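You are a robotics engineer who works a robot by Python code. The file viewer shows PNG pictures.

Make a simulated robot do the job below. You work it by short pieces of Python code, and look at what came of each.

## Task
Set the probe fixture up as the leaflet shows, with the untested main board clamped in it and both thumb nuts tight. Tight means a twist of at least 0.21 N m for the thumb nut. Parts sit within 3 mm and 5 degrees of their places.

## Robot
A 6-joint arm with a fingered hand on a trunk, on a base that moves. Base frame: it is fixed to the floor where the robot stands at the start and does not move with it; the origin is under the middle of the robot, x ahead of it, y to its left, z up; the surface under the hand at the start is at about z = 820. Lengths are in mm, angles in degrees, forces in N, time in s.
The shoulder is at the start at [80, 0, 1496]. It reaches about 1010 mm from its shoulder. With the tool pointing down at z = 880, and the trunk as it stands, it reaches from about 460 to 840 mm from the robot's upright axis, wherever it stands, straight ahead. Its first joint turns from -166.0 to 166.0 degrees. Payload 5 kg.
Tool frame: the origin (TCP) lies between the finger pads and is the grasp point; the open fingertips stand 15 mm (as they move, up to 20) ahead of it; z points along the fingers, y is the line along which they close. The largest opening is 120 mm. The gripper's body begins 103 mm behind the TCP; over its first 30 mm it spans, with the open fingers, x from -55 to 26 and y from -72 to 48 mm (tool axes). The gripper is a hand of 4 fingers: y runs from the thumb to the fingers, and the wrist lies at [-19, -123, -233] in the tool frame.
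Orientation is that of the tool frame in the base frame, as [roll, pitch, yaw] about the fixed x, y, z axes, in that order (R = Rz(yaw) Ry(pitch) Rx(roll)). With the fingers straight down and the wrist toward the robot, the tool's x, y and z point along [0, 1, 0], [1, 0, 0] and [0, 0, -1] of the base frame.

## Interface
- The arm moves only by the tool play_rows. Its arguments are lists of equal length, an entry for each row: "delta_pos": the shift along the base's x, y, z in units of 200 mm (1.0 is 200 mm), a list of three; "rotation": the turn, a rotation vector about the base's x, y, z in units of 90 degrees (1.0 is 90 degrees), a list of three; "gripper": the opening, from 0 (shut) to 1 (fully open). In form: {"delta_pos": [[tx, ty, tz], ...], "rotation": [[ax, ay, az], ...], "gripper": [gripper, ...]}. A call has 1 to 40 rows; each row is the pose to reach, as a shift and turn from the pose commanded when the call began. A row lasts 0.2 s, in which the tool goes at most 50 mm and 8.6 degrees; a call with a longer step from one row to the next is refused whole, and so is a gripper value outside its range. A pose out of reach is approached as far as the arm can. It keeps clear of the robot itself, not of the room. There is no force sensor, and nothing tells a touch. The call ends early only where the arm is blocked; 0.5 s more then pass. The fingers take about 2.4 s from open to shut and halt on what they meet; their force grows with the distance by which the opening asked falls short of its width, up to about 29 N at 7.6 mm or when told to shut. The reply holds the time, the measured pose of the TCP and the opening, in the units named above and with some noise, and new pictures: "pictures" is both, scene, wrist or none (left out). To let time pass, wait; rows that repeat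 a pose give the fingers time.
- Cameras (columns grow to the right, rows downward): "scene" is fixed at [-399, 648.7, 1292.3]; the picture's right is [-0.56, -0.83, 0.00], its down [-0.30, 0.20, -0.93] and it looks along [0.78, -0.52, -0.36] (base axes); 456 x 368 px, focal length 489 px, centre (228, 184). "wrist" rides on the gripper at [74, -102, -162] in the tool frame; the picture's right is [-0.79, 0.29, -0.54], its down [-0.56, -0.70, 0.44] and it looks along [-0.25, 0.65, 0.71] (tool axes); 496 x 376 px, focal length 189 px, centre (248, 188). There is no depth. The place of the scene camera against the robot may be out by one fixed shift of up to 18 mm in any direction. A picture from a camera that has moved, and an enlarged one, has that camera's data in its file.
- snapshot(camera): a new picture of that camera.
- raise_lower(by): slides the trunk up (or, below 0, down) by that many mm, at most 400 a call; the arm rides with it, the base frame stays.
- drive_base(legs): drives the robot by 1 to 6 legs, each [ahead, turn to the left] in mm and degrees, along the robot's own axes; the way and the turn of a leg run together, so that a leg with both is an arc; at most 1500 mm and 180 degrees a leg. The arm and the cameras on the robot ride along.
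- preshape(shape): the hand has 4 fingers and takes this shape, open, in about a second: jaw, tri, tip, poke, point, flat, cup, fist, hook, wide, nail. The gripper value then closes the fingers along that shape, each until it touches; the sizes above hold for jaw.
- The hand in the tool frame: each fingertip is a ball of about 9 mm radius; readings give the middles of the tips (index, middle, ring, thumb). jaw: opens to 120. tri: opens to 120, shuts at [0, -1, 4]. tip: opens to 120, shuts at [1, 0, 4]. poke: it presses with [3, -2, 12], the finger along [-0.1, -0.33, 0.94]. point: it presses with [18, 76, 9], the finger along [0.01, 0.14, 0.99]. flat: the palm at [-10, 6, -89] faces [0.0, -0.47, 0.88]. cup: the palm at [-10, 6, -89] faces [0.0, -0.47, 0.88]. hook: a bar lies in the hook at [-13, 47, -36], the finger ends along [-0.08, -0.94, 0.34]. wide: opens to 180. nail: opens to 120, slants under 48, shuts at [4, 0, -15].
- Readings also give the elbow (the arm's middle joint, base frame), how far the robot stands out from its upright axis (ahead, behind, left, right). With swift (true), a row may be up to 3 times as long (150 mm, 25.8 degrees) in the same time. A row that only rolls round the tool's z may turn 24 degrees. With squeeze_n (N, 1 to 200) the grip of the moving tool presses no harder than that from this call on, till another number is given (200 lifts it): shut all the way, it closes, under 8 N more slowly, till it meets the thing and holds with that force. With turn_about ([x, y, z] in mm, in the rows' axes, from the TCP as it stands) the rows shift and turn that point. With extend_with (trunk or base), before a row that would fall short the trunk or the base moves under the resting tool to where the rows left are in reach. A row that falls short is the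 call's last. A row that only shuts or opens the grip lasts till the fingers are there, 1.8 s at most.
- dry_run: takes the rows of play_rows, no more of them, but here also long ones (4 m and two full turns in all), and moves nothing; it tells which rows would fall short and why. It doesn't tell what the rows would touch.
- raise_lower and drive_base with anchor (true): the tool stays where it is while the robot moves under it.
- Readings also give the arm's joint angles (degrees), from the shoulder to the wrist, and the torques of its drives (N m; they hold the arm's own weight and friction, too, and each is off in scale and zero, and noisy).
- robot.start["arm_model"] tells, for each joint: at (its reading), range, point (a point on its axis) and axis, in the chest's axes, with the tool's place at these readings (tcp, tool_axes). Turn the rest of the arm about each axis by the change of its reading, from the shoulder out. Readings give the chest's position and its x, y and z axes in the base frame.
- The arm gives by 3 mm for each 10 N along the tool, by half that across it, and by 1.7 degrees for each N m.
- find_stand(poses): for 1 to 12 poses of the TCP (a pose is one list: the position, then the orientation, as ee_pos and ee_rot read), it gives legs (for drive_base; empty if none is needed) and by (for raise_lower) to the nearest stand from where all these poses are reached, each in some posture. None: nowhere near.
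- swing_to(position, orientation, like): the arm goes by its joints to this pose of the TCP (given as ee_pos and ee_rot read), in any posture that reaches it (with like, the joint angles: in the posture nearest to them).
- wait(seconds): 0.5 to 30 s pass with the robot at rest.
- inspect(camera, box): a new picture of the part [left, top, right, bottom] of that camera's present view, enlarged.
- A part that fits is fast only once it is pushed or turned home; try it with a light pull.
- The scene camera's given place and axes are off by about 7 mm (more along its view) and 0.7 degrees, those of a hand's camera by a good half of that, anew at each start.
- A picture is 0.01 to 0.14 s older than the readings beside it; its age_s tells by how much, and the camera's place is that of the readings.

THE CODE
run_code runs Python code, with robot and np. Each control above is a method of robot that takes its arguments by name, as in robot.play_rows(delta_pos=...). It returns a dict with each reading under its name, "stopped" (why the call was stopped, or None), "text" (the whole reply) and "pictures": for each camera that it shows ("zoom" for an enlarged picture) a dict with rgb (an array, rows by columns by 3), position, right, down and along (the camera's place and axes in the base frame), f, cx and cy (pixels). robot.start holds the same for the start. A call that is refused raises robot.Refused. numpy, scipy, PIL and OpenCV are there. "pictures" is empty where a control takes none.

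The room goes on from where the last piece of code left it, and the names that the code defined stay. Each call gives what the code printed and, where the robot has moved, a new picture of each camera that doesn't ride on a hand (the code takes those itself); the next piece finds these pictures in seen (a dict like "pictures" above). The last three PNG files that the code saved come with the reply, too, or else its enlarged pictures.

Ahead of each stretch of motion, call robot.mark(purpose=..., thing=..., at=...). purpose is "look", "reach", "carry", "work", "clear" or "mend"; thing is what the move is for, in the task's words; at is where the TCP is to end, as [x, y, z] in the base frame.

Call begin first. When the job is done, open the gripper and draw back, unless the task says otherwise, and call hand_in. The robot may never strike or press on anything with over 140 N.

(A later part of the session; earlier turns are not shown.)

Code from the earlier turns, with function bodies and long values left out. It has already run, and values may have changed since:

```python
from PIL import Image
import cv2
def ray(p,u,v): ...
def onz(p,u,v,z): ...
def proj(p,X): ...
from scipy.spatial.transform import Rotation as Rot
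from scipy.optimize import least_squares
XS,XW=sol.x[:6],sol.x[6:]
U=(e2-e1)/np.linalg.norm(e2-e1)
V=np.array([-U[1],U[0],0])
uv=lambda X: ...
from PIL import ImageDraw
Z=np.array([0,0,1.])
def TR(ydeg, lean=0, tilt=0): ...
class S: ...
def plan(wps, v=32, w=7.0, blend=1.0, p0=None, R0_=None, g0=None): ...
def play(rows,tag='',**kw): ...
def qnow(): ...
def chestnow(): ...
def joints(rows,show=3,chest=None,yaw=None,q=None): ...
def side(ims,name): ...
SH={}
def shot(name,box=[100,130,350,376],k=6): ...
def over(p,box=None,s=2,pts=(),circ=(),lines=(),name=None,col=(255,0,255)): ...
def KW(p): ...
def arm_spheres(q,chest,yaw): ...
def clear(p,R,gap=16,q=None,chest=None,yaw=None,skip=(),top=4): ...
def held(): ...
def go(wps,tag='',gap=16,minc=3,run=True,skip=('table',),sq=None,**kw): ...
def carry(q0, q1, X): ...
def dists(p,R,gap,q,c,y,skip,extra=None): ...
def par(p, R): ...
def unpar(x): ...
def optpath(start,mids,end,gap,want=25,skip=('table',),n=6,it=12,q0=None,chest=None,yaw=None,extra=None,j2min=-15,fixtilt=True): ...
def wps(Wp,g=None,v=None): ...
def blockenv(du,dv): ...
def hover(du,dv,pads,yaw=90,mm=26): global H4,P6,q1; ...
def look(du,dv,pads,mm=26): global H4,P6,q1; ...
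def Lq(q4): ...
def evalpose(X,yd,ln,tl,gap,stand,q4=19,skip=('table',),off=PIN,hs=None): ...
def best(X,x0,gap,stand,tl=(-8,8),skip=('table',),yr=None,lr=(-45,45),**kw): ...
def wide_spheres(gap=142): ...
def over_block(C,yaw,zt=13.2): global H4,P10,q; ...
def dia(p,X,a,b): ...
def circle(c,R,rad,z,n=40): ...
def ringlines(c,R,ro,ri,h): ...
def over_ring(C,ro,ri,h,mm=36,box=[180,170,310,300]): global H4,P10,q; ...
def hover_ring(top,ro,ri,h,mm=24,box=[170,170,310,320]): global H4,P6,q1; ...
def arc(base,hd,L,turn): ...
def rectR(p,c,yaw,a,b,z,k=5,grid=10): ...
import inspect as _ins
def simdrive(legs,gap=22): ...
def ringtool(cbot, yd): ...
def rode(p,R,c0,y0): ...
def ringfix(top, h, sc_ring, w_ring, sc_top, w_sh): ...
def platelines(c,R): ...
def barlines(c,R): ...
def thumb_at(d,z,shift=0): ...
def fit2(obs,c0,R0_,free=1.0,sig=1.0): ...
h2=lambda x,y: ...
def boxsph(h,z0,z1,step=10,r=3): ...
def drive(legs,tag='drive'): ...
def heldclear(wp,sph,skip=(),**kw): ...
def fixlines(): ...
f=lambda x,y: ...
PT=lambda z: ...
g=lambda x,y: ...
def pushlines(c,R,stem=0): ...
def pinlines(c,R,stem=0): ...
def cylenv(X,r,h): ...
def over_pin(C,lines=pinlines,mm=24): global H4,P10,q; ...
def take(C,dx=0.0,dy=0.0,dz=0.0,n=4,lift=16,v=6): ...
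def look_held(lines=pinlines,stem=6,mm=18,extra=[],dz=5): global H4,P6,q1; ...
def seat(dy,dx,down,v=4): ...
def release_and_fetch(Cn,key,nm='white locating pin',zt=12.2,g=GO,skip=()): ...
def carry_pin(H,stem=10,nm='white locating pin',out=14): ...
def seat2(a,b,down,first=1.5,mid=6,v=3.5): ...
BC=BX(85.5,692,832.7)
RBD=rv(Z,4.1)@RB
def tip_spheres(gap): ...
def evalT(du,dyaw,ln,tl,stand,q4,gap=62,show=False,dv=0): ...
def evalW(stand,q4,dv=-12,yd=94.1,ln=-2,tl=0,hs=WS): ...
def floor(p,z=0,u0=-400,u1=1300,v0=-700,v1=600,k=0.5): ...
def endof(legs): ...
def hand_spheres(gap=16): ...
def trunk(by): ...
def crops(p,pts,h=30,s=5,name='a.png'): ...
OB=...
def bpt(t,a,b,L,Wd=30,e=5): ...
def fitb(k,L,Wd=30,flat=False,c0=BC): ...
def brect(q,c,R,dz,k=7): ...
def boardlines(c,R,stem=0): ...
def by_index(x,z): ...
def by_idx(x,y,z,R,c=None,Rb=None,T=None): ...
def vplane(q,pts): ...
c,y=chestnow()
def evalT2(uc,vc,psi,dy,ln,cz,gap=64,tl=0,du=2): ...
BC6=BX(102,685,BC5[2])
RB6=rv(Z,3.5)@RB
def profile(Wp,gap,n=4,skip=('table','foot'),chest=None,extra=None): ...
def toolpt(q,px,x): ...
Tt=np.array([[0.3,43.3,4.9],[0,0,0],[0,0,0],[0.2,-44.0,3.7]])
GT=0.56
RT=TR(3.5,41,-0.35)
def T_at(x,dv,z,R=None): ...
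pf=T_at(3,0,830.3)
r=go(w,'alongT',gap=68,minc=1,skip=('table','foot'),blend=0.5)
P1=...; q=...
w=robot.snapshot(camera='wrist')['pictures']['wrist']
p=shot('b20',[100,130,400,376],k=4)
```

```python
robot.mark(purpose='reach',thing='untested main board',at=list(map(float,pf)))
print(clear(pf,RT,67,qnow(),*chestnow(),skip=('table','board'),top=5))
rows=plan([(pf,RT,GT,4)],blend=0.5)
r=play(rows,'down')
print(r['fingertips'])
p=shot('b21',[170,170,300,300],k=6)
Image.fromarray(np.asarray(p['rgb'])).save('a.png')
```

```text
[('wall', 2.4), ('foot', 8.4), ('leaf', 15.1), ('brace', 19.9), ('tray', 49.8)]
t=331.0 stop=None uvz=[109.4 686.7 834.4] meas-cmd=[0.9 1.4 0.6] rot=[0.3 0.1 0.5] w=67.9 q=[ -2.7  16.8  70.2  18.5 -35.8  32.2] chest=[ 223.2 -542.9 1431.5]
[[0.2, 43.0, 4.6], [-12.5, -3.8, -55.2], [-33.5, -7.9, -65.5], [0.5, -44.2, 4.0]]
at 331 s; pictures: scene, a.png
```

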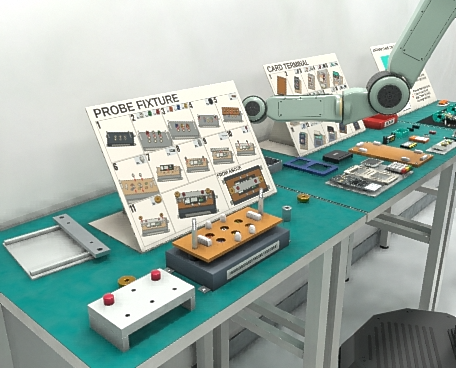

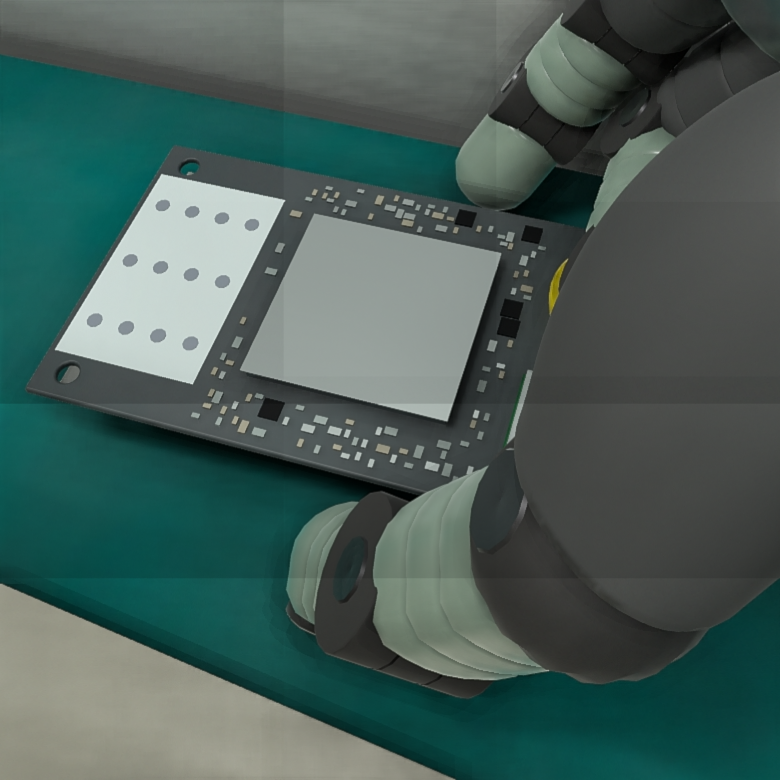

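```python
yv=RB6[:,1] if abs(RB6[:,1]@V)>0.9 else V
yv=yv*np.sign(yv@V)
p1=pf+yv*2.6
rows=[(pf+yv*1.0,RT,0.53),(pf+yv*2.0,RT,0.515),(p1,RT,0.50),(p1,RT,0.44),(p1,RT,0.44)]
r=play(rows,'close',squeeze_n=5)
print(r['fingertips'])
r=robot.wait(seconds=0.6); print(r['gripper_width'],r['fingertips'])
p=shot('b22',[170,170,300,300],k=6)
Image.fromarray(np.asarray(p['rgb'])).save('a.png')
```

```text
t=333.0 stop=None uvz=[108.7 686.9 834.7] meas-cmd=[ 0.4 -1.1  0.9] rot=[0.3 0.1 0.4] w=50.3 q=[ -2.6  17.2  69.7  18.7 -35.7  32. ] chest=[ 223.  -543.1 1431.5]
[[1.1, 34.4, 5.4], [-11.9, -5.1, -64.0], [-32.9, -7.1, -72.7], [0.7, -36.2, 4.8]]
50.7 [[1.1, 34.4, 5.4], [-12.1, -3.7, -61.3], [-33.6, -7.7, -69.5], [1.0, -36.4, 3.6]]
at 334 s; pictures: scene, a.png
```

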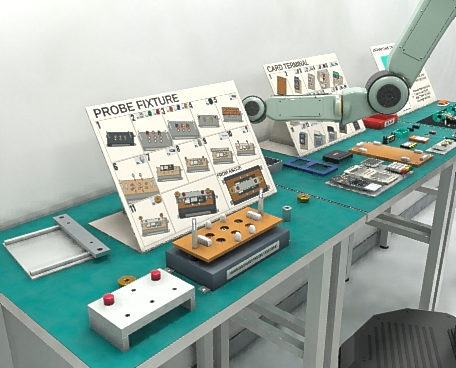

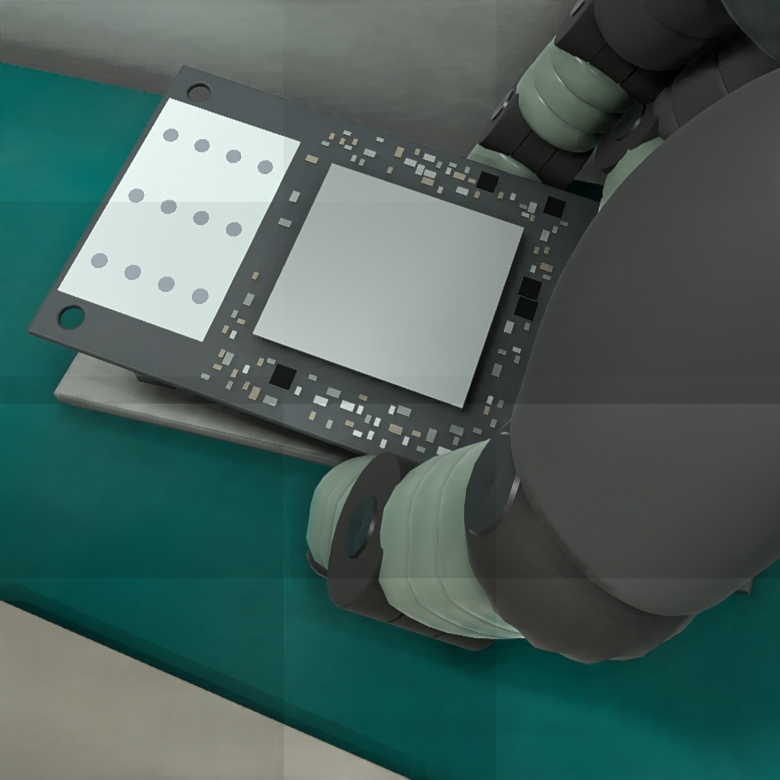

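```python
q21=KW(SH['b21']); q22=KW(SH['b22'])
print(RB6, RBD)
def onplane(q,px,c,R,h):
    d=np.array(q['along'])+np.array(q['right'])*(px[0]-q['cx'])/q['f']+np.array(q['down'])*(px[1]-q['cy'])/q['f']; o=np.array(q['position'])
    n=R[:,2]; t=((c+n*h-o)@n)/(d@n); return R.T@(o+t*d-c)
OB['b21']=[('c',-1,1,175,146),('h',-1,1,189,167),('h',-1,-1,67,373),('c',-1,-1,26,387)]
c21,R21=fitb('b21',64,flat=True,c0=BC6)
F21={'A':((466,218),1),'B':((532,234),1),'C':((271,410),1),'D':((511,309),1),'E':((508,328),1),'s1':((314,213),3),'s2':((502,253),3),'s3':((449,421),3),'s4':((240,371),3),
 'k1':((164,175),0.2),'k2':((285,199),0.2),'k3':((193,383),0.2),'k4':((56,349),0.2),'h1':((189,167),0),'h2':((67,373),0),'c1':((175,146),0),'c2':((26,387),0)}
BM={k:onplane(q21,px,c21,R21,h) for k,(px,h) in F21.items()}
for k,v in BM.items(): print(k,v.round(1))
def fitbm(k,obs,c0=None,R0=None):
    q=KW(SH[k]); c0=c21 if c0 is None else c0; R0=R21 if R0 is None else R0
    def res(x):
        R=Rot.from_rotvec(np.radians(x[3:6])).as_matrix()@R0
        return np.concatenate([proj(q,c0+x[:3]+R@BM[n])-np.array(px) for n,px in obs.items()])
    s=least_squares(res,np.zeros(6)); c=c0+s.x[:3]; R=Rot.from_rotvec(np.radians(s.x[3:6])).as_matrix()@R0; st=SH[k]['st']
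    print(k,'c',uv(c),'x',uv(R[:,0]*100),'n',uv(R[:,2]*100),'rms',np.sqrt(np.mean(s.fun**2)).round(2),'tool c',(st[1].T@(c-st[0])).round(1),'tool n',(st[1].T@R[:,2]).round(3),'tool x',(st[1].T@R[:,0]).round(3)); return c,R
O22={'A':(487,181),'B':(554,207),'C':(283,377),'D':(531,289),'E':(525,308),'s1':(331,163),'s2':(523,227),'s3':(464,407),'s4':(253,333),'k1':(170,99),'k2':(300,142),'k3':(203,340),'k4':(58,290),'h1':(199,93),'h2':(70,317),'c1':(184,66),'c2':(30,331)}
c22,R22=fitbm('b22',O22)
for a in(-1,1):
    for b in(-1,1): print(a,b,uv(c22+R22@np.array([64*a,30*b,0])))
```

```text
[[ 0.3  1.   0. ]
 [-1.   0.3  0. ]
 [ 0.   0.   1. ]] [[ 0.3  1.   0. ]
 [-1.   0.3  0. ]
 [ 0.   0.   1. ]]
b21 64 c [103.1 684.7 838. ] rot [0.  0.  0.2] rms 1.44 tool [ 6.8 -0.3  0.4]
A [ 2.9 22.   1. ]
B [16.3 20.7  1. ]
C [-18.3 -24.7   1. ]
D [16.6  3.5  1. ]
E [17.1 -0.5  1. ]
s1 [-26.   16.1   3. ]
s2 [12.4 13.8  3. ]
s3 [ 12.7 -21.2   3. ]
s4 [-25.8 -19.8   3. ]
k1 [-62.8  21.8   0.2]
k2 [-34.7  20.4   0.2]
k3 [-34.5 -22.4   0.2]
k4 [-63.1 -21.4   0.2]
h1 [-58.6  25.    0. ]
h2 [-58.5 -25.4   0. ]
c1 [-64.4  30.    0. ]
c2 [-64.5 -29.6   0. ]
b22 c [105.9 690.1 844.5] x [ 99.    3.4 -13.4] n [ 13.7 -13.9  98.1] rms 1.02 tool c [ 8.7  2.4 -6.6] tool n [ 0.5 -0.1 -0.8] tool x [-0.8 -0.  -0.5]
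-1 -1 [ 43.  658.2 848.8]
-1 1 [ 42.1 717.6 857.3]
1 -1 [169.8 662.6 831.7]
1 1 [168.9 722.  840.2]
at 334 s; pictures: none, as the robot has not moved
```

```python
def model(m):
    kx0,kx1,ky,sx0,sx1,sy0,sy1,sh,hx,hy,Wd=m[:11]
    M={'k1':(kx0,ky,.1),'k2':(kx1,ky,.1),'k3':(kx1,-ky,.1),'k4':(kx0,-ky,.1),'s1':(sx0,sy1,sh),'s2':(sx1,sy1,sh),'s3':(sx1,sy0,sh),'s4':(sx0,sy0,sh),
       'h1':(hx,hy,0),'h2':(hx,-hy,0),'c1':(-64,Wd,0),'c2':(-64,-Wd,0)}
    for i,n in enumerate('ABCDE'): M[n]=(m[11+2*i],m[12+2*i],1)
    return {k:np.array(v,float) for k,v in M.items()}
O21={k:v[0] for k,v in F21.items()}
m0=np.array([-63,-34.5,22,-26,12.5,-20,15,3,-59,25,30,3,22,16,21,-18,-25,16.6,3.5,17,-.5])
def res(x):
    M=model(x[12:]); out=[]
    for q,O,xx in((q21,O21,x[:6]),(q22,O22,x[6:12])):
        R=Rot.from_rotvec(np.radians(xx[3:6])).as_matrix()@RB6
        out+=[proj(q,BC6+xx[:3]+R@M[n])-np.array(px) for n,px in O.items()]
    return np.r_[np.concatenate(out),x[3:5]/0.5,(x[22]-30)/0.1]
s=least_squares(res,np.r_[np.zeros(12),m0],loss='soft_l1'); print('rms',np.sqrt(np.mean(s.fun**2)))
BM=model(s.x[12:]); print(np.round(s.x[12:],1))
c21=BC6+s.x[:3]; R21=Rot.from_rotvec(np.radians(s.x[3:6])).as_matrix()@RB6
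print(uv(c21),uv(s.x[3:6]))
c22,R22=fitbm('b22',O22)
for a in(-1,1):
    for b in(-1,1): print(a,b,uv(c22+R22@np.array([64*a,30*b,0])))
tips=np.array(r['fingertips'])
for t in tips[[0,3]]:
    X=S.p+S.R@t; print('tip',uv(X),'in board',(R22.T@(X-c22)).round(1))
```

```text
rms 1.1002933797706138
[-62.9 -35.2  21.7 -27.1  11.6 -18.4  18.    2.4 -58.5  25.4  30.    2.   25.5  15.6  24.7 -19.3 -23.4  16.1   6.9  16.4   2.9]
[102.  685.3 832.8] [-0.1  4.   0.8]
b22 c [104.8 690.9 838.8] x [ 97.2   4.8 -23.1] n [ 23.5 -13.4  96.3] rms 0.58 tool c [ 5.8  3.1 -1.6] tool n [ 0.5 -0.1 -0.9] tool x [-0.9 -0.  -0.5]
-1 -1 [ 43.  658.1 849.4]
-1 1 [ 42.1 717.5 857.8]
1 -1 [167.4 664.3 819.8]
1 1 [166.5 723.6 828.3]
tip [101.9 722.1 830.6] in board [  0.6  29.7 -12.8]
tip [107.2 651.4 831.6] in board [  2.2 -40.1  -1.1]
at 334 s; pictures: none, as the robot has not moved
```

```python
for k,p in SH.items():
    if isinstance(k,str) and k.startswith('b') and k[1:].isdigit(): print(k,uv(p['st'][0]),p['st'][2]['time_s'],p['st'][2]['gripper_width'],p['rgb'].shape, uv(np.array(KW(p)['position'])))
p=shot('b23',[170,170,300,300],k=6)
I=Image.fromarray(p['rgb'])
side([I.crop((400,60,700,300)).resize((900,720),Image.BICUBIC),I.crop((20,300,480,660)).resize((920,720),Image.BICUBIC)],'a.png')
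print(XW)
```

```text
b2 [ 86. 680. 833.] 278.1 138.4 (1320, 960, 3) [198.3 613.5 997.2]
b1 [ 86.4 680.  865. ] 276.4 144.1 (1264, 1280, 3) [ 196.9  610.4 1029.2]
b3 [ 86.7 679.3 832.1] 279.4 126.1 (1320, 960, 3) [199.  612.8 996.3]
b4 [ 86.7 679.3 852.1] 280.9 104.4 (1320, 960, 3) [ 199.   612.8 1016.3]
b5 [ 86.7 679.3 852.1] 280.9 104.4 (1380, 1140, 3) [ 199.   612.8 1016.3]
b6 [110.6 680.8 850.9] 285.8 0.2 (1380, 1140, 3) [ 222.9  614.2 1015.1]
b7 [113.6 680.8 872.9] 289.1 116.8 (1380, 1140, 3) [ 225.2  612.9 1037.1]
b8 [106.  681.6 858. ] 292.0 36.1 (960, 840, 3) [ 214.8  609.3 1022.2]
b9 [103.4 681.7 829.4] 293.9 19.8 (960, 840, 3) [212.1 609.5 993.6]
b10 [106.3 682.2 828.8] 295.3 20.8 (960, 840, 3) [223.  610.5 987.6]
b11 [106.3 682.2 828.8] 296.0 18.6 (960, 840, 3) [223.  610.5 987.6]
b12 [106.3 682.2 836.8] 297.9 8.6 (960, 840, 3) [223.  610.5 995.6]
b13 [ 80.  694.  873.1] 301.8 172.7 (1380, 1140, 3) [ 186.8  613.  1034.5]
b14 [ 73.4 695.8 846.8] 304.0 137.1 (1320, 960, 3) [ 181.7  615.  1007.2]
b15 [ 74.5 695.9 846.9] 304.7 138.6 (1320, 960, 3) [ 182.8  615.1 1007.3]
b16 [ 91.1 695.8 831.3] 306.8 138.7 (1320, 960, 3) [199.4 614.9 991.8]
b17 [ 86.8 694.7 830.2] 309.1 126.9 (1320, 960, 3) [198.8 617.2 989.8]
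b18 [ 86.8 694.7 837.2] 310.8 124.4 (1320, 960, 3) [198.8 617.2 996.8]
b19 [ 86.8 694.7 845.2] 312.3 124.4 (1320, 960, 3) [ 198.8  617.2 1004.8]
b20 [108.4 685.4 839.5] 330.1 67.9 (984, 1200, 3) [ 169.8  582.7 1011.8]
b21 [108.4 685.4 833.8] 331.0 67.9 (780, 780, 3) [ 169.8  582.7 1006.1]
b22 [108.3 688.  833.8] 333.0 50.3 (780, 780, 3) [ 169.7  585.3 1006.1]
b23 [101.4 678.9 832.9] 319.6 125.6 (1320, 960, 3) [213.1 604.1 993.9]
b24 [113.4 678.9 870.9] 323.5 114.8 (1380, 1140, 3) [ 218.6  601.6 1035.1]
[ 0.  -0.1 -0.1  3.3  0.9 -4.9]
at 334 s; pictures: a.png
```

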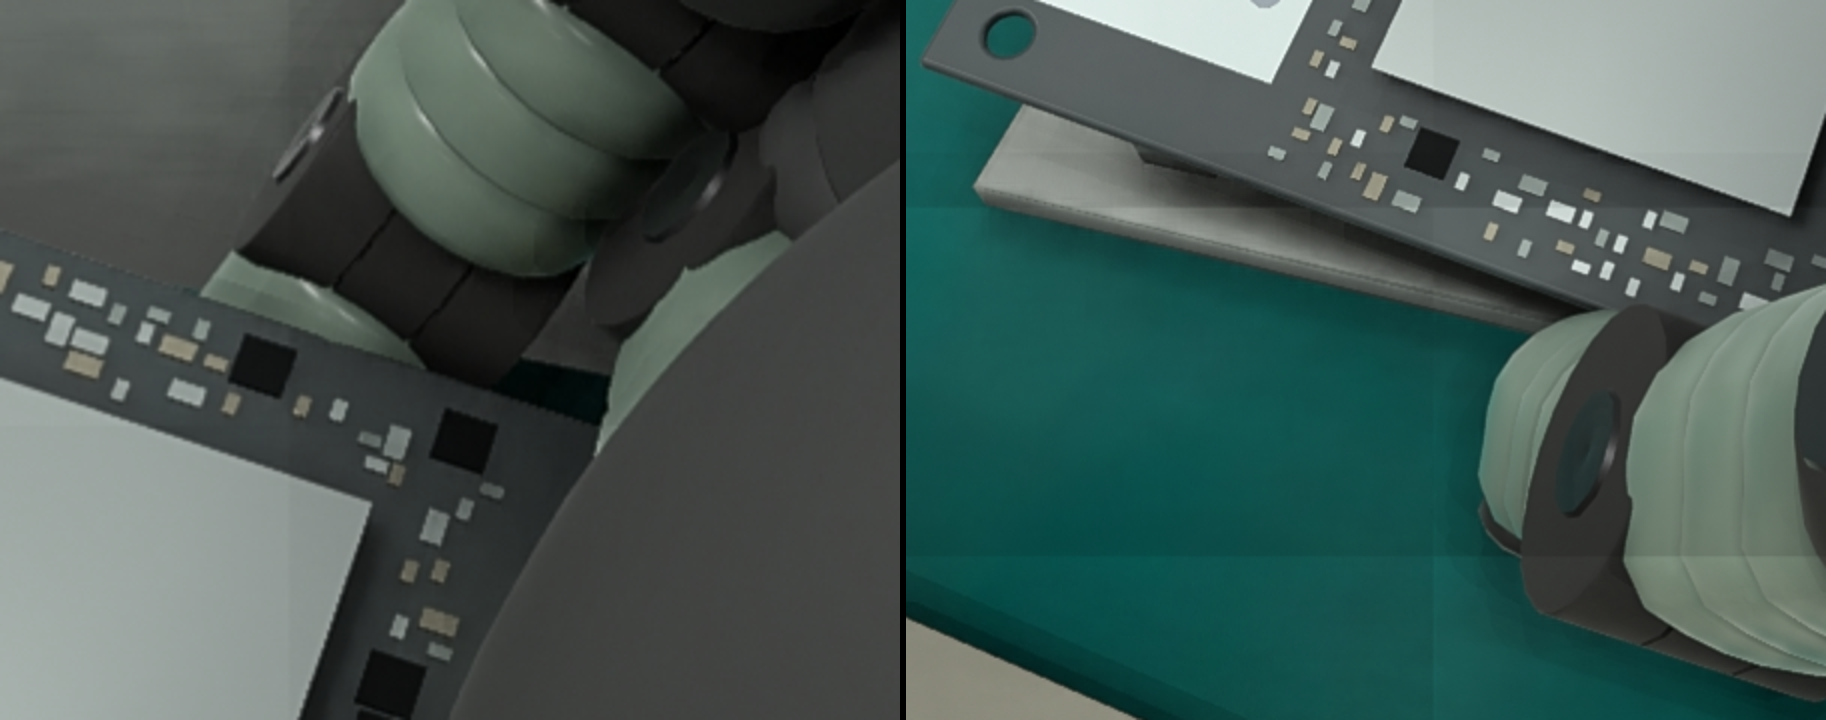

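```python
def topview(q,c,R,ext=(-70,70,-45,45),s=7,h=0):
    xs=np.arange(ext[0],ext[1],1/s); ys=np.arange(ext[3],ext[2],-1/s); X,Y=np.meshgrid(xs,ys)
    P=c+X[...,None]*R[:,0]+Y[...,None]*R[:,1]+h*R[:,2]
    px=proj(q,P.reshape(-1,3)).reshape(X.shape+(2,)).astype(np.float32)
    return Image.fromarray(cv2.remap(np.asarray(q['rgb']),px[...,0]-.5,px[...,1]-.5,cv2.INTER_CUBIC))
ims=[topview(KW(SH[k]),BC6,RB6,s=6) for k in('b24','b21')]
I=Image.new('RGB',(ims[0].width,ims[0].height*2+6))
for i,m in enumerate(ims):
    d=ImageDraw.Draw(m); d.rectangle([6*6,15*6,134*6,75*6],outline=(255,0,255)); I.paste(m,(0,i*(m.height+6)))
I=I.resize((int(I.width*1.3),int(I.height*1.3)),Image.BICUBIC); I.save('a.png')
```

```text
at 334 s; pictures: a.png
```

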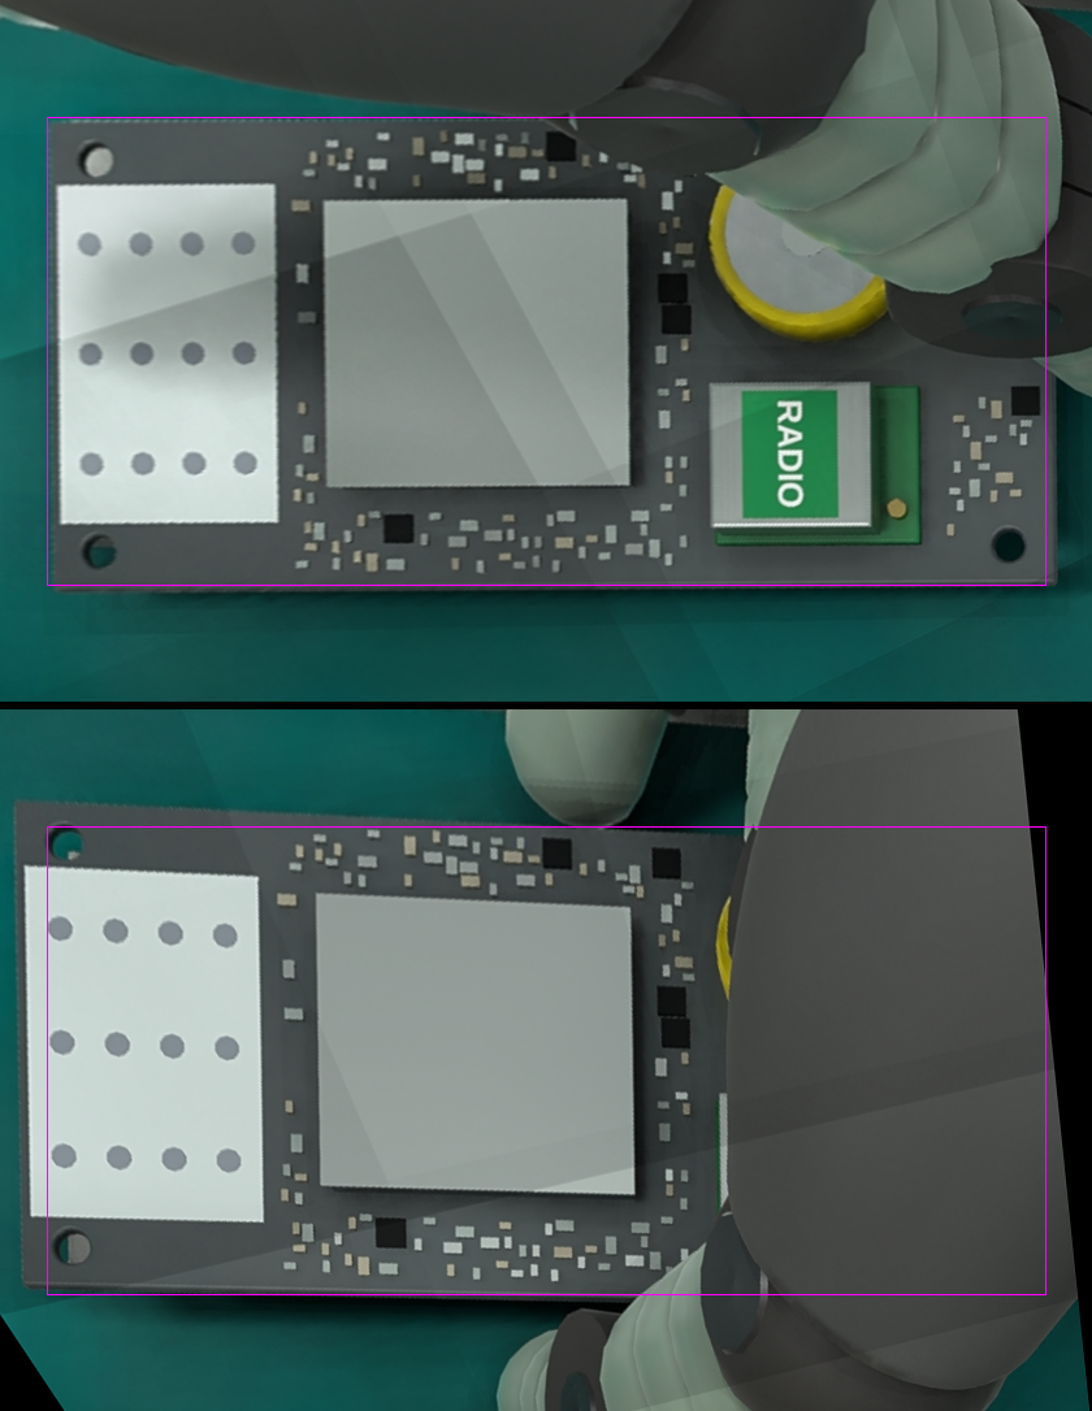

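```python
q=KW(SH['b23'])
def cz(x,y): return (20+(x-906)/2,300+y/2)
for n,px,z in(('base FL top',cz(975,185),822.5),('base FL bot',cz(983,203),820.5),('base front',cz(1540,312),822.5),('ped FL bot',cz(1140,160),822.5),('ped front',cz(1215,176),822.5)):
    print(n,uv(onz(q,px,z)))
print('BC',uv(BC))
ims=[topview(KW(SH[k]),BC6,RB6,s=6) for k in('b20',)]
d=ImageDraw.Draw(ims[0]); d.rectangle([6*6,15*6,134*6,75*6],outline=(255,0,255)); ims[0].save('a.png')
c,y=chestnow()
for x in(-3,3,12):
  for lean in(30,33,36,39,41):
    R=TR(4,lean,-0.35); p_=T_at(x,0,830.8,R); qq=joints([(p_,R,GT)],0,c,y)[0]
    ring=p_+R@np.array([-35,-1,-44]); 
    print(x,lean,clear(p_,R,67,qq,c,y,('table','board','wall','foot'),top=2),'ring x %.0f z %.1f'%((RB6.T@(ring-BC6))[0],ring[2]-11),qq.round(0))
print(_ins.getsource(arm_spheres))
```

```text
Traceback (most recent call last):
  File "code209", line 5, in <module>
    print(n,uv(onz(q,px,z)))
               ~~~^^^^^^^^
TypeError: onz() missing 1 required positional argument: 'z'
at 334 s; pictures: none, as the robot has not moved
```

```python
q=KW(SH['b23'])
for n,px,z in(('base FL top',cz(975,185),822.5),('base FL bot',cz(983,203),820.5),('base front',cz(1540,312),822.5),('ped FL bot',cz(1140,160),822.5),('ped front',cz(1215,176),822.5)):
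    print(n,uv(onz(q,px[0],px[1],z)))
print('BC',uv(BC))
ims=[topview(KW(SH[k]),BC6,RB6,s=6) for k in('b20',)]
d=ImageDraw.Draw(ims[0]); d.rectangle([6*6,15*6,134*6,75*6],outline=(255,0,255)); ims[0].save('a.png')
c,y=chestnow()
for x in(-3,3,12):
  for lean in(30,33,36,39,41):
    R=TR(4,lean,-0.35); p_=T_at(x,0,830.8,R); qq=joints([(p_,R,GT)],0,c,y)[0]
    ring=p_+R@np.array([-35,-1,-44]); 
    print(x,lean,clear(p_,R,67,qq,c,y,('table','board','wall','foot'),top=2),'ring x %.0f z %.1f'%((RB6.T@(ring-BC6))[0],ring[2]-11),qq.round(0))
```

```text
base FL top [ 35.3 659.8 822.5]
base FL bot [ 35.8 659.2 820.5]
base front [ 94.3 663.9 822.5]
ped FL bot [ 49.8 667.  822.5]
ped front [ 57.9 667.6 822.5]
BC [ 85.5 692.  832.7]
-3 30 [('leaf', 2.5), ('brace', 8.8)] ring x 52 z 844.5 [ -7.  19.  71.   2. -44.  41.]
-3 33 [('brace', 9.1), ('leaf', 9.7)] ring x 53 z 841.6 [ -6.  19.  71.   5. -42.  40.]
-3 36 [('brace', 9.2), ('leaf', 11.5)] ring x 54 z 838.6 [ -5.  18.  71.   9. -39.  38.]
-3 39 [('leaf', 13.4), ('brace', 17.1)] ring x 55 z 835.6 [ -4.  18.  70.  14. -37.  35.]
-3 41 [('leaf', 14.9), ('brace', 19.8)] ring x 56 z 833.5 [ -4.  17.  69.  17. -36.  34.]
3 30 [('leaf', 8.3), ('brace', 9.1)] ring x 58 z 844.5 [ -6.  19.  72.   2. -45.  41.]
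3 33 [('brace', 9.4), ('leaf', 10.2)] ring x 59 z 841.6 [ -5.  18.  72.   6. -42.  39.]
3 36 [('leaf', 11.9), ('brace', 13.3)] ring x 60 z 838.6 [ -4.  18.  71.  10. -40.  37.]
3 39 [('leaf', 13.9), ('brace', 20.3)] ring x 61 z 835.6 [ -4.  17.  71.  15. -37.  35.]
3 41 [('leaf', 15.4), ('brace', 20.2)] ring x 62 z 833.5 [ -3.  17.  70.  18. -36.  33.]
12 30 [('leaf', 9.4), ('brace', 9.6)] ring x 67 z 844.5 [ -6.  18.  73.   3. -45.  39.]
12 33 [('leaf', 10.9), ('brace', 12.4)] ring x 68 z 841.6 [ -5.  18.  73.   7. -43.  38.]
12 36 [('leaf', 12.6), ('brace', 21.0)] ring x 69 z 838.6 [ -4.  17.  72.  11. -40.  36.]
12 39 [('leaf', 14.6), ('brace', 20.8)] ring x 70 z 835.6 [ -3.  16.  72.  16. -38.  33.]
12 41 [('leaf', 16.0), ('brace', 20.7)] ring x 71 z 833.5 [ -2.  16.  71.  19. -37.  31.]
at 334 s; pictures: a.png
```

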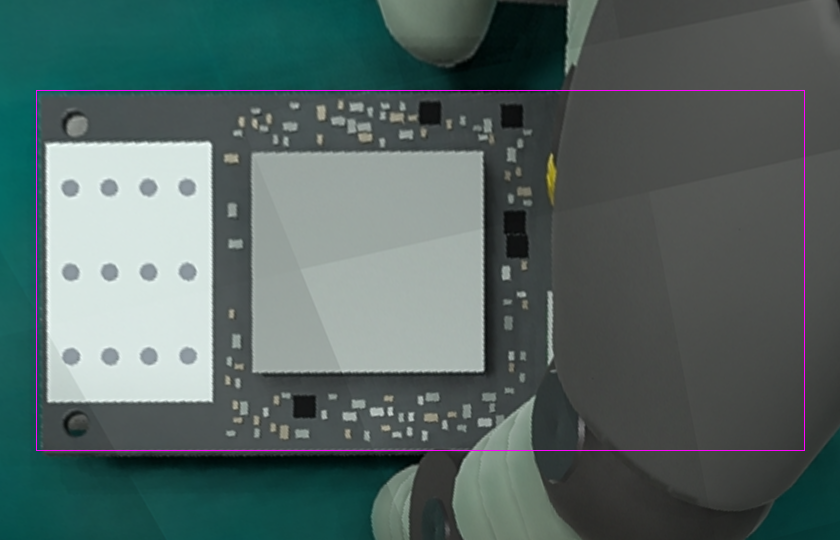

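```python
RT2=TR(4,32.5,-0.35)
pg=T_at(-1,2.6,831.4,RT2)
robot.mark(purpose='mend',thing='untested main board',at=list(map(float,pg)))
pm=T_at(1,2.6,831.0,TR(3.8,36.5,-0.35))
r=go([(pm,TR(3.8,36.5,-0.35),0.47,3),(pg,RT2,0.535,3)],'settle',gap=50,minc=0,skip=('table','board','wall'),w=1.5,blend=0.5)
print(r['fingertips'])
p=shot('c1',[170,170,300,300],k=6)
m=topview(KW(p),BC6,RB6,s=6); d=ImageDraw.Draw(m); d.rectangle([6*6,15*6,134*6,75*6],outline=(255,0,255))
side([Image.fromarray(p['rgb']),m],'a.png')
```

```text
settle n 8 clear [('leaf', (11.6, 7)), ('brace', (11.8, 4)), ('foot', (12.1, 7)), ('tray', (50.7, 0))] | q [ -5.8  17.2  69.8   5.  -42.3  33.7] [ -3.1  19.1  70.9  16.7 -35.8  39.7] | every row is in reach
t=335.6 stop=None uvz=[104.4 687.2 836.9] meas-cmd=[ 0.7 -0.5  1.5] rot=[0.3 0.1 0.3] w=63.7 q=[ -5.6  19.   71.    6.  -42.   38.8] chest=[ 223.2 -542.8 1431.5]
[[-0.1, 41.1, 4.9], [-11.9, -3.8, -56.6], [-32.9, -8.3, -66.1], [-0.1, -42.7, 3.8]]
at 336 s; pictures: scene, a.png
```

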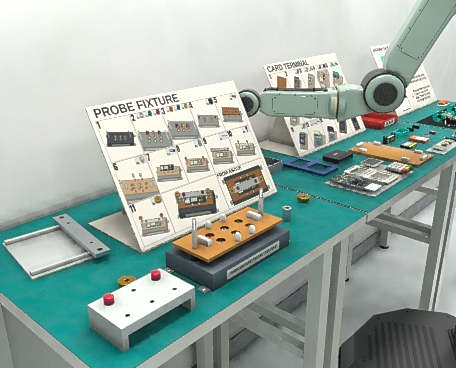

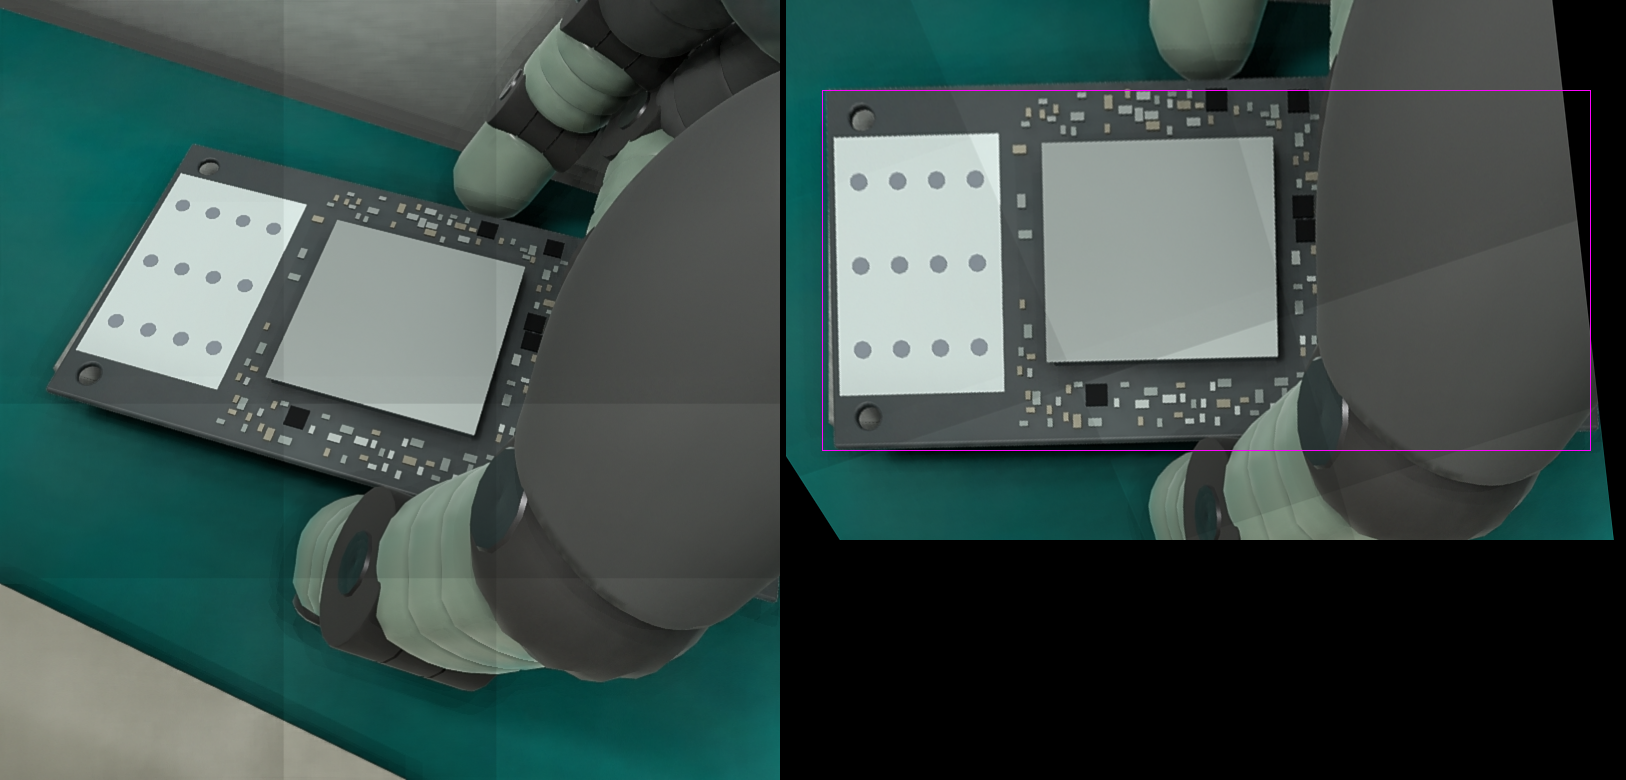

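```python
Oc1={'A':(488,230),'B':(554,248),'C':(296,417),'D':(535,322),'s1':(337,220),'s2':(525,268),'s3':(474,435),'s4':(266,377),'k1':(181,173),'k2':(307,204),'k3':(217,389),'k4':(76,349),'h1':(209,167),'h2':(89,374),'c1':(193,144),'c2':(47,387)}
cc1,Rc1=fitbm('c1',Oc1,BC6,RB6)
def tipsin(c,R,r=None):
    r=S.last if r is None else r
    t=np.array(r['fingertips'])
    for n,i in(('index',0),('thumb',3)): print(n,'in board',(R.T@(S.p+S.R@t[i]-c)).round(1),'uvz',uv(S.p+S.R@t[i]))
tipsin(cc1,Rc1)
TS=8; EXT=(-70,70,-45,45)
TPL=cv2.cvtColor(np.asarray(topview(KW(SH['c1']),cc1,Rc1,EXT,TS)),cv2.COLOR_RGB2GRAY).astype(np.float32)
PATCH=[(-58.5,25.4,4),(-58.5,-25.4,4)]+[(x,y,4) for x in(-58.3,-39) for y in(-14,0,14)]+[(-29,24,4),(-20,25,4),(-11,25,4),(1,24,4),(12,23,4),(16,14,3.5),(-31,18,3),(-31,7,3.5),(-31,-14,3),(-29,-23,4),(-19,-23,4),(-8,-24,4),(2,-23.5,3.5),(16,-3,3)]
def autoboard(k,c0,R0,it=3,verbose=True):
    q=KW(SH[k]); c,R=c0.copy(),R0.copy()
    for j in range(it):
        im=cv2.cvtColor(np.asarray(topview(q,c,R,EXT,TS)),cv2.COLOR_RGB2GRAY).astype(np.float32); M=[];PX=[]
        sr=int((5 if j==0 else 1.5)*TS)
        for x,y,h in PATCH:
            cx,cy,hh=int(round((x-EXT[0])*TS)),int(round((EXT[3]-y)*TS)),int(h*TS)
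            x0,y0=max(cx-hh-sr,0),max(cy-hh-sr,0)
            m=cv2.matchTemplate(im[y0:cy+hh+sr,x0:cx+hh+sr],TPL[cy-hh:cy+hh,cx-hh:cx+hh],cv2.TM_CCOEFF_NORMED)
            _,v,_,(a,b)=cv2.minMaxLoc(m)
            if v<0.6 or not(0<a<m.shape[1]-1 and 0<b<m.shape[0]-1): continue
            da=0.5*(m[b,a-1]-m[b,a+1])/(m[b,a-1]-2*m[b,a]+m[b,a+1]); db=0.5*(m[b-1,a]-m[b+1,a])/(m[b-1,a]-2*m[b,a]+m[b+1,a])
            M.append([cx/TS+EXT[0],EXT[3]-cy/TS,0]); PX.append(proj(q,c+R@np.array([(x0+a+da+hh)/TS+EXT[0],EXT[3]-(y0+b+db+hh)/TS,0])))
        M=np.array(M); PX=np.array(PX)
        f=lambda x:(proj(q,c+x[:3]+M@(Rot.from_rotvec(np.radians(x[3:])).as_matrix()@R).T)-PX).ravel()
        s=least_squares(f,np.zeros(6),loss='cauchy',f_scale=1.0); c=c+s.x[:3]; R=Rot.from_rotvec(np.radians(s.x[3:])).as_matrix()@R
    st=SH[k]['st']
    if verbose: print(k,'n',len(M),'med',np.median(np.abs(s.fun)).round(2),'c',uv(c),'rot(u,v,z)',uv(np.degrees(Rot.from_matrix(R@np.array([U,V,Z])).as_rotvec())),'tool c',(st[1].T@(c-st[0])).round(1))
    return c,R
for k,c0,R0 in(('c1',cc1,Rc1),('b20',BC6,RB6),('b21',c21,R21),('b22',c22,R22)): autoboard(k,c0,R0)
# ball outlines
q=KW(SH['c1']); t=np.array(S.last['fingertips'])
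over(q,[400,80,620,300],4,circ=[(S.p+S.R@t[0],9)],name='a.png')
```

```text
c1 c [101.9 688.4 830.9] x [99.6  8.3  1.6] n [ -1.6  -0.  100. ] rms 0.72 tool c [-0.9  0.8  4.7] tool n [ 0.6  0.  -0.8] tool x [-0.8  0.  -0.6]
index in board [-0.1 40.3  0.5] uvz [ 98.4 728.6 831.4]
thumb in board [ -0.9 -43.5   1. ] uvz [104.6 645.  831.9]
c1 n 22 med 0.01 c [101.9 688.4 830.9] rot(u,v,z) [-0.  -0.9  4.8] tool c [-0.9  0.8  4.7]
b20 n 22 med 0.07 c [101.2 686.  831.1] rot(u,v,z) [ 0.2 -0.8  3.7] tool c [-0.1  1.  11. ]
b21 n 22 med 0.07 c [101.8 685.4 832.6] rot(u,v,z) [0.1 4.1 4.3] tool c [4.2 0.4 5.3]
b22 n 22 med 0.11 c [104.9 690.6 838.9] rot(u,v,z) [ 8.1 13.8  1.7] tool c [ 5.8  2.9 -1.7]
at 336 s; pictures: a.png
```

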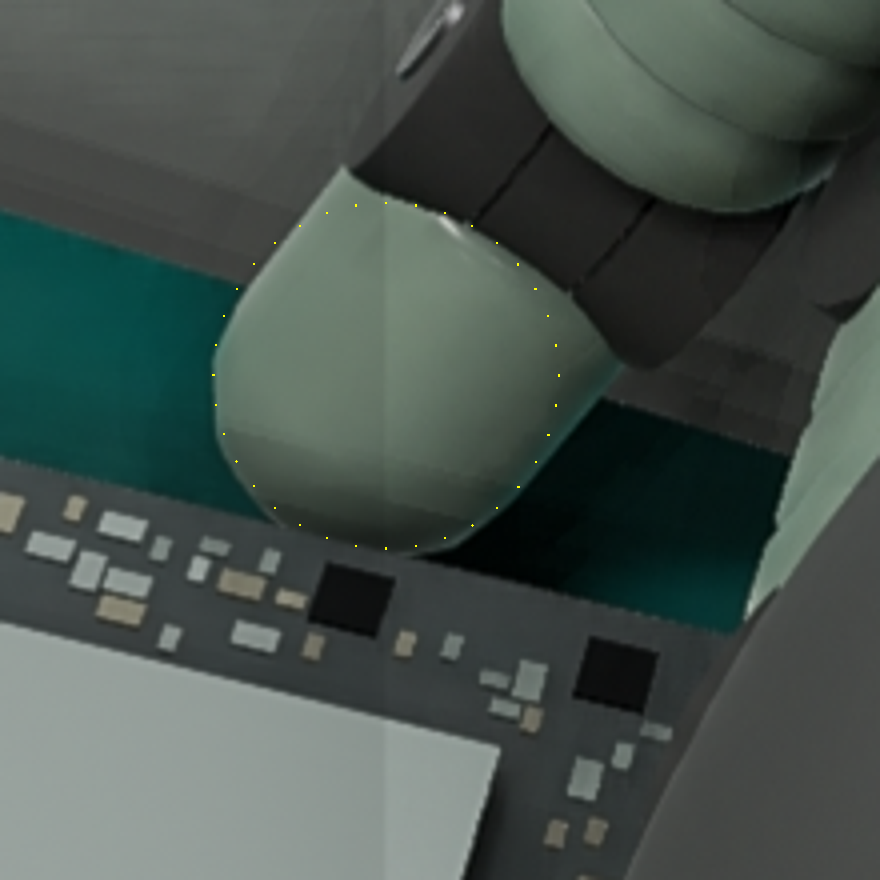

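```python
p2=S.p+np.array([0,0,-0.4])
robot.mark(purpose='reach',thing='untested main board',at=list(map(float,p2)))
r=play([(p2,S.R.copy(),0.49),(p2,S.R.copy(),0.44),(p2,S.R.copy(),0.44)],'close',squeeze_n=3)
print(r['fingertips'])
p=shot('c2',[170,170,300,300],k=6)
cc2,Rc2=autoboard('c2',cc1,Rc1); tipsin(cc2,Rc2)
Image.fromarray(p['rgb']).save('a.png')
```

```text
t=336.9 stop=None uvz=[104.5 687.3 837. ] meas-cmd=[ 0.7 -0.4  2. ] rot=[0.3 0.1 0.3] w=55.3 q=[ -5.5  19.   71.    6.  -42.   38.7] chest=[ 223.2 -542.8 1431.5]
[[0.6, 37.2, 5.0], [-12.0, -4.1, -61.8], [-32.6, -7.0, -71.4], [-0.2, -38.7, 3.6]]
c2 n 22 med 0.02 c [101.9 687.7 830.3] rot(u,v,z) [ 0.  -0.9  4.9] tool c [-1.   0.1  4.9]
index in board [-0.7 37.1  1. ] uvz [ 98.1 724.6 831.3]
thumb in board [ -0.7 -38.8   1.3] uvz [104.5 649.  831.6]
at 337 s; pictures: scene, a.png
```

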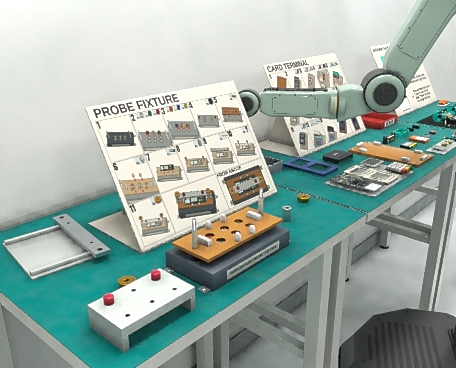

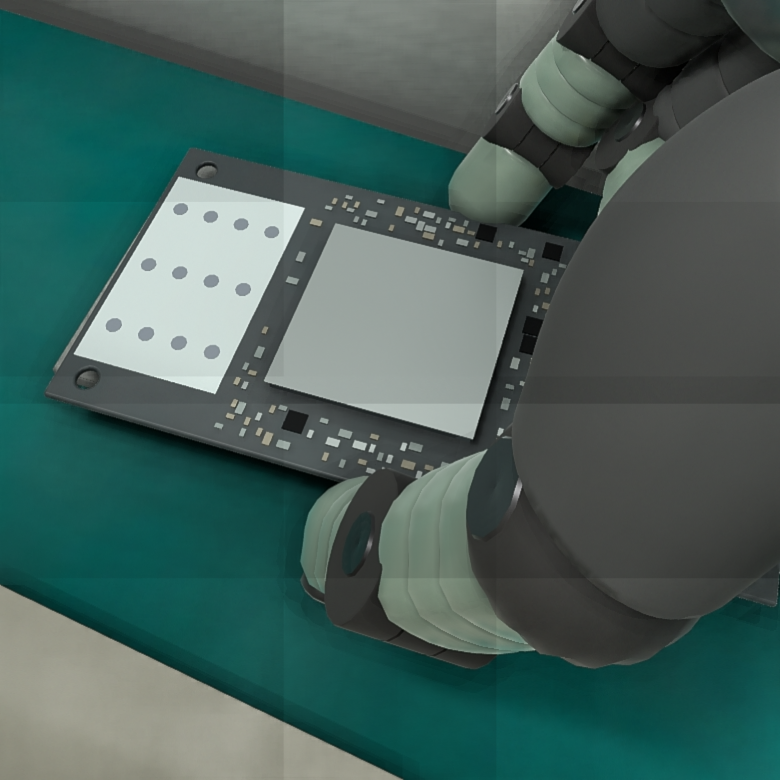

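```python
p3=S.p+np.array([0,0,5.0])
robot.mark(purpose='carry',thing='untested main board',at=list(map(float,p3)))
r=play([(S.p+np.array([0,0,z]),S.R.copy(),0.44) for z in(1.5,3.5,5.0)],'lift')
print(r['fingertips'])
p=shot('c3',[170,170,300,300],k=6)
cc3,Rc3=autoboard('c3',S.p+S.R@np.array([-1,0.1,4.9]),Rc2); tipsin(cc3,Rc3)
import time; time.sleep(1.5)
p=shot('c4',[170,170,300,300],k=6)
cc4,Rc4=autoboard('c4',cc3,Rc3); tipsin(cc4,Rc4)
Image.fromarray(p['rgb']).save('a.png')
```

```text
t=337.8 stop=None uvz=[103.7 688.5 841.6] meas-cmd=[-0.   0.7  1.6] rot=[0.3 0.1 0.3] w=55.3 q=[ -5.6  18.9  71.8   5.9 -42.7  38.9] chest=[ 223.2 -542.7 1431.5]
[[-1.4, 37.6, 4.4], [-12.0, -4.1, -61.8], [-32.6, -7.0, -72.5], [-0.2, -38.5, 3.1]]
c3 n 22 med 0.08 c [102.4 687.9 835.1] rot(u,v,z) [-1.2  6.4  5.1] tool c [-1.5  0.3  4.8]
index in board [ 0.8 37.3  1.3] uvz [100.  725.2 835.7]
thumb in board [ -1.2 -38.8   1.2] uvz [104.8 649.2 837.1]
c4 n 22 med 0.08 c [102.4 687.9 835.1] rot(u,v,z) [-1.2  6.4  5.1] tool c [-1.5  0.3  4.8]
index in board [ 0.8 37.3  1.3] uvz [100.  725.2 835.7]
thumb in board [ -1.2 -38.8   1.2] uvz [104.8 649.2 837.1]
at 338 s; pictures: scene, a.png
```

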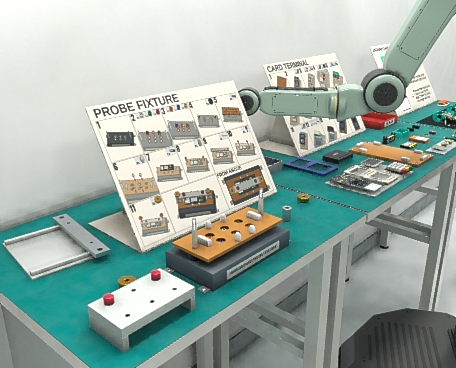

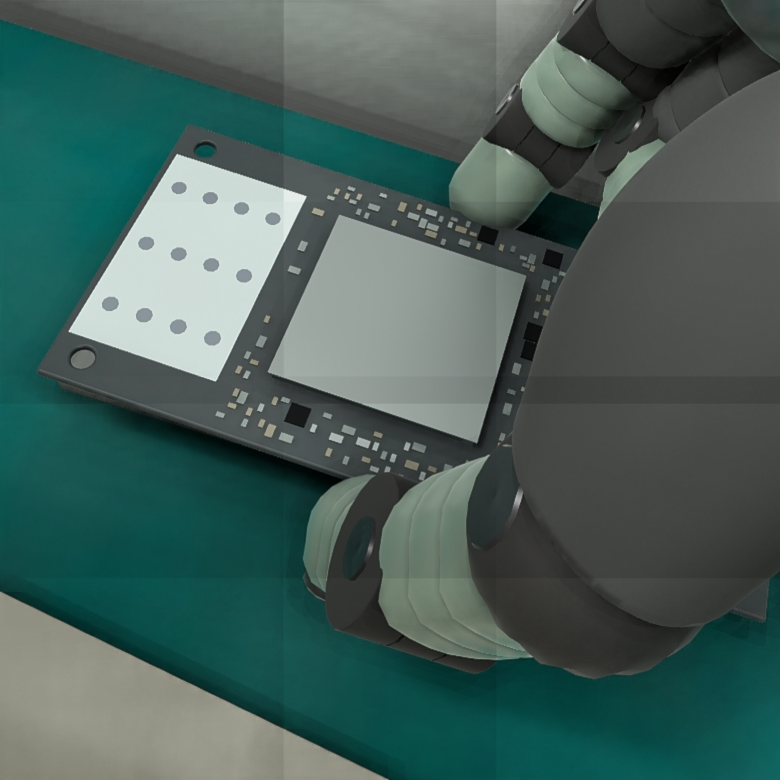

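```python
p4=S.p+np.array([0,0,7.0])+U*3-V*1.5
r=go([(p4,S.R.copy(),0.44,2.5)],'lift2',gap=50,minc=0,skip=('table','board','wall'),blend=0.5)
print(r['fingertips'])
p=shot('c5',[170,170,320,300],k=6)
cc5,Rc5=autoboard('c5',S.p+S.R@np.array([-1.5,0.3,4.8]),Rc4); tipsin(cc5,Rc5)
Image.fromarray(p['rgb']).save('a.png')
```

```text
lift2 n 5 clear [('leaf', (4.7, 4)), ('brace', (13.2, 0)), ('foot', (18.9, 0)), ('tray', (76.8, 0))] | q [ -5.8  18.4  72.1   4.9 -44.6  39.7] [ -5.6  18.9  73.9   5.  -43.3  39.7] | every row is in reach
t=339.0 stop=None uvz=[104.3 686.2 847.1] meas-cmd=[-2.4  0.   0.1] rot=[0.3 0.1 0.3] w=55.3 q=[ -5.4  18.4  73.7   5.9 -44.1  38.9] chest=[ 223.2 -542.7 1431.5]
[[-1.4, 37.6, 4.4], [-12.0, -4.1, -61.8], [-32.6, -7.0, -72.5], [-0.2, -38.5, 3.1]]
c5 n 22 med 0.1 c [105.4 686.6 841.8] rot(u,v,z) [-1.2  9.6  5. ] tool c [-1.7  0.4  5.1]
index in board [ 0.7 37.2  1.5] uvz [103.  723.7 842.7]
thumb in board [ -1.3 -38.9   1.6] uvz [107.8 647.7 844.1]
at 339 s; pictures: scene, a.png
```

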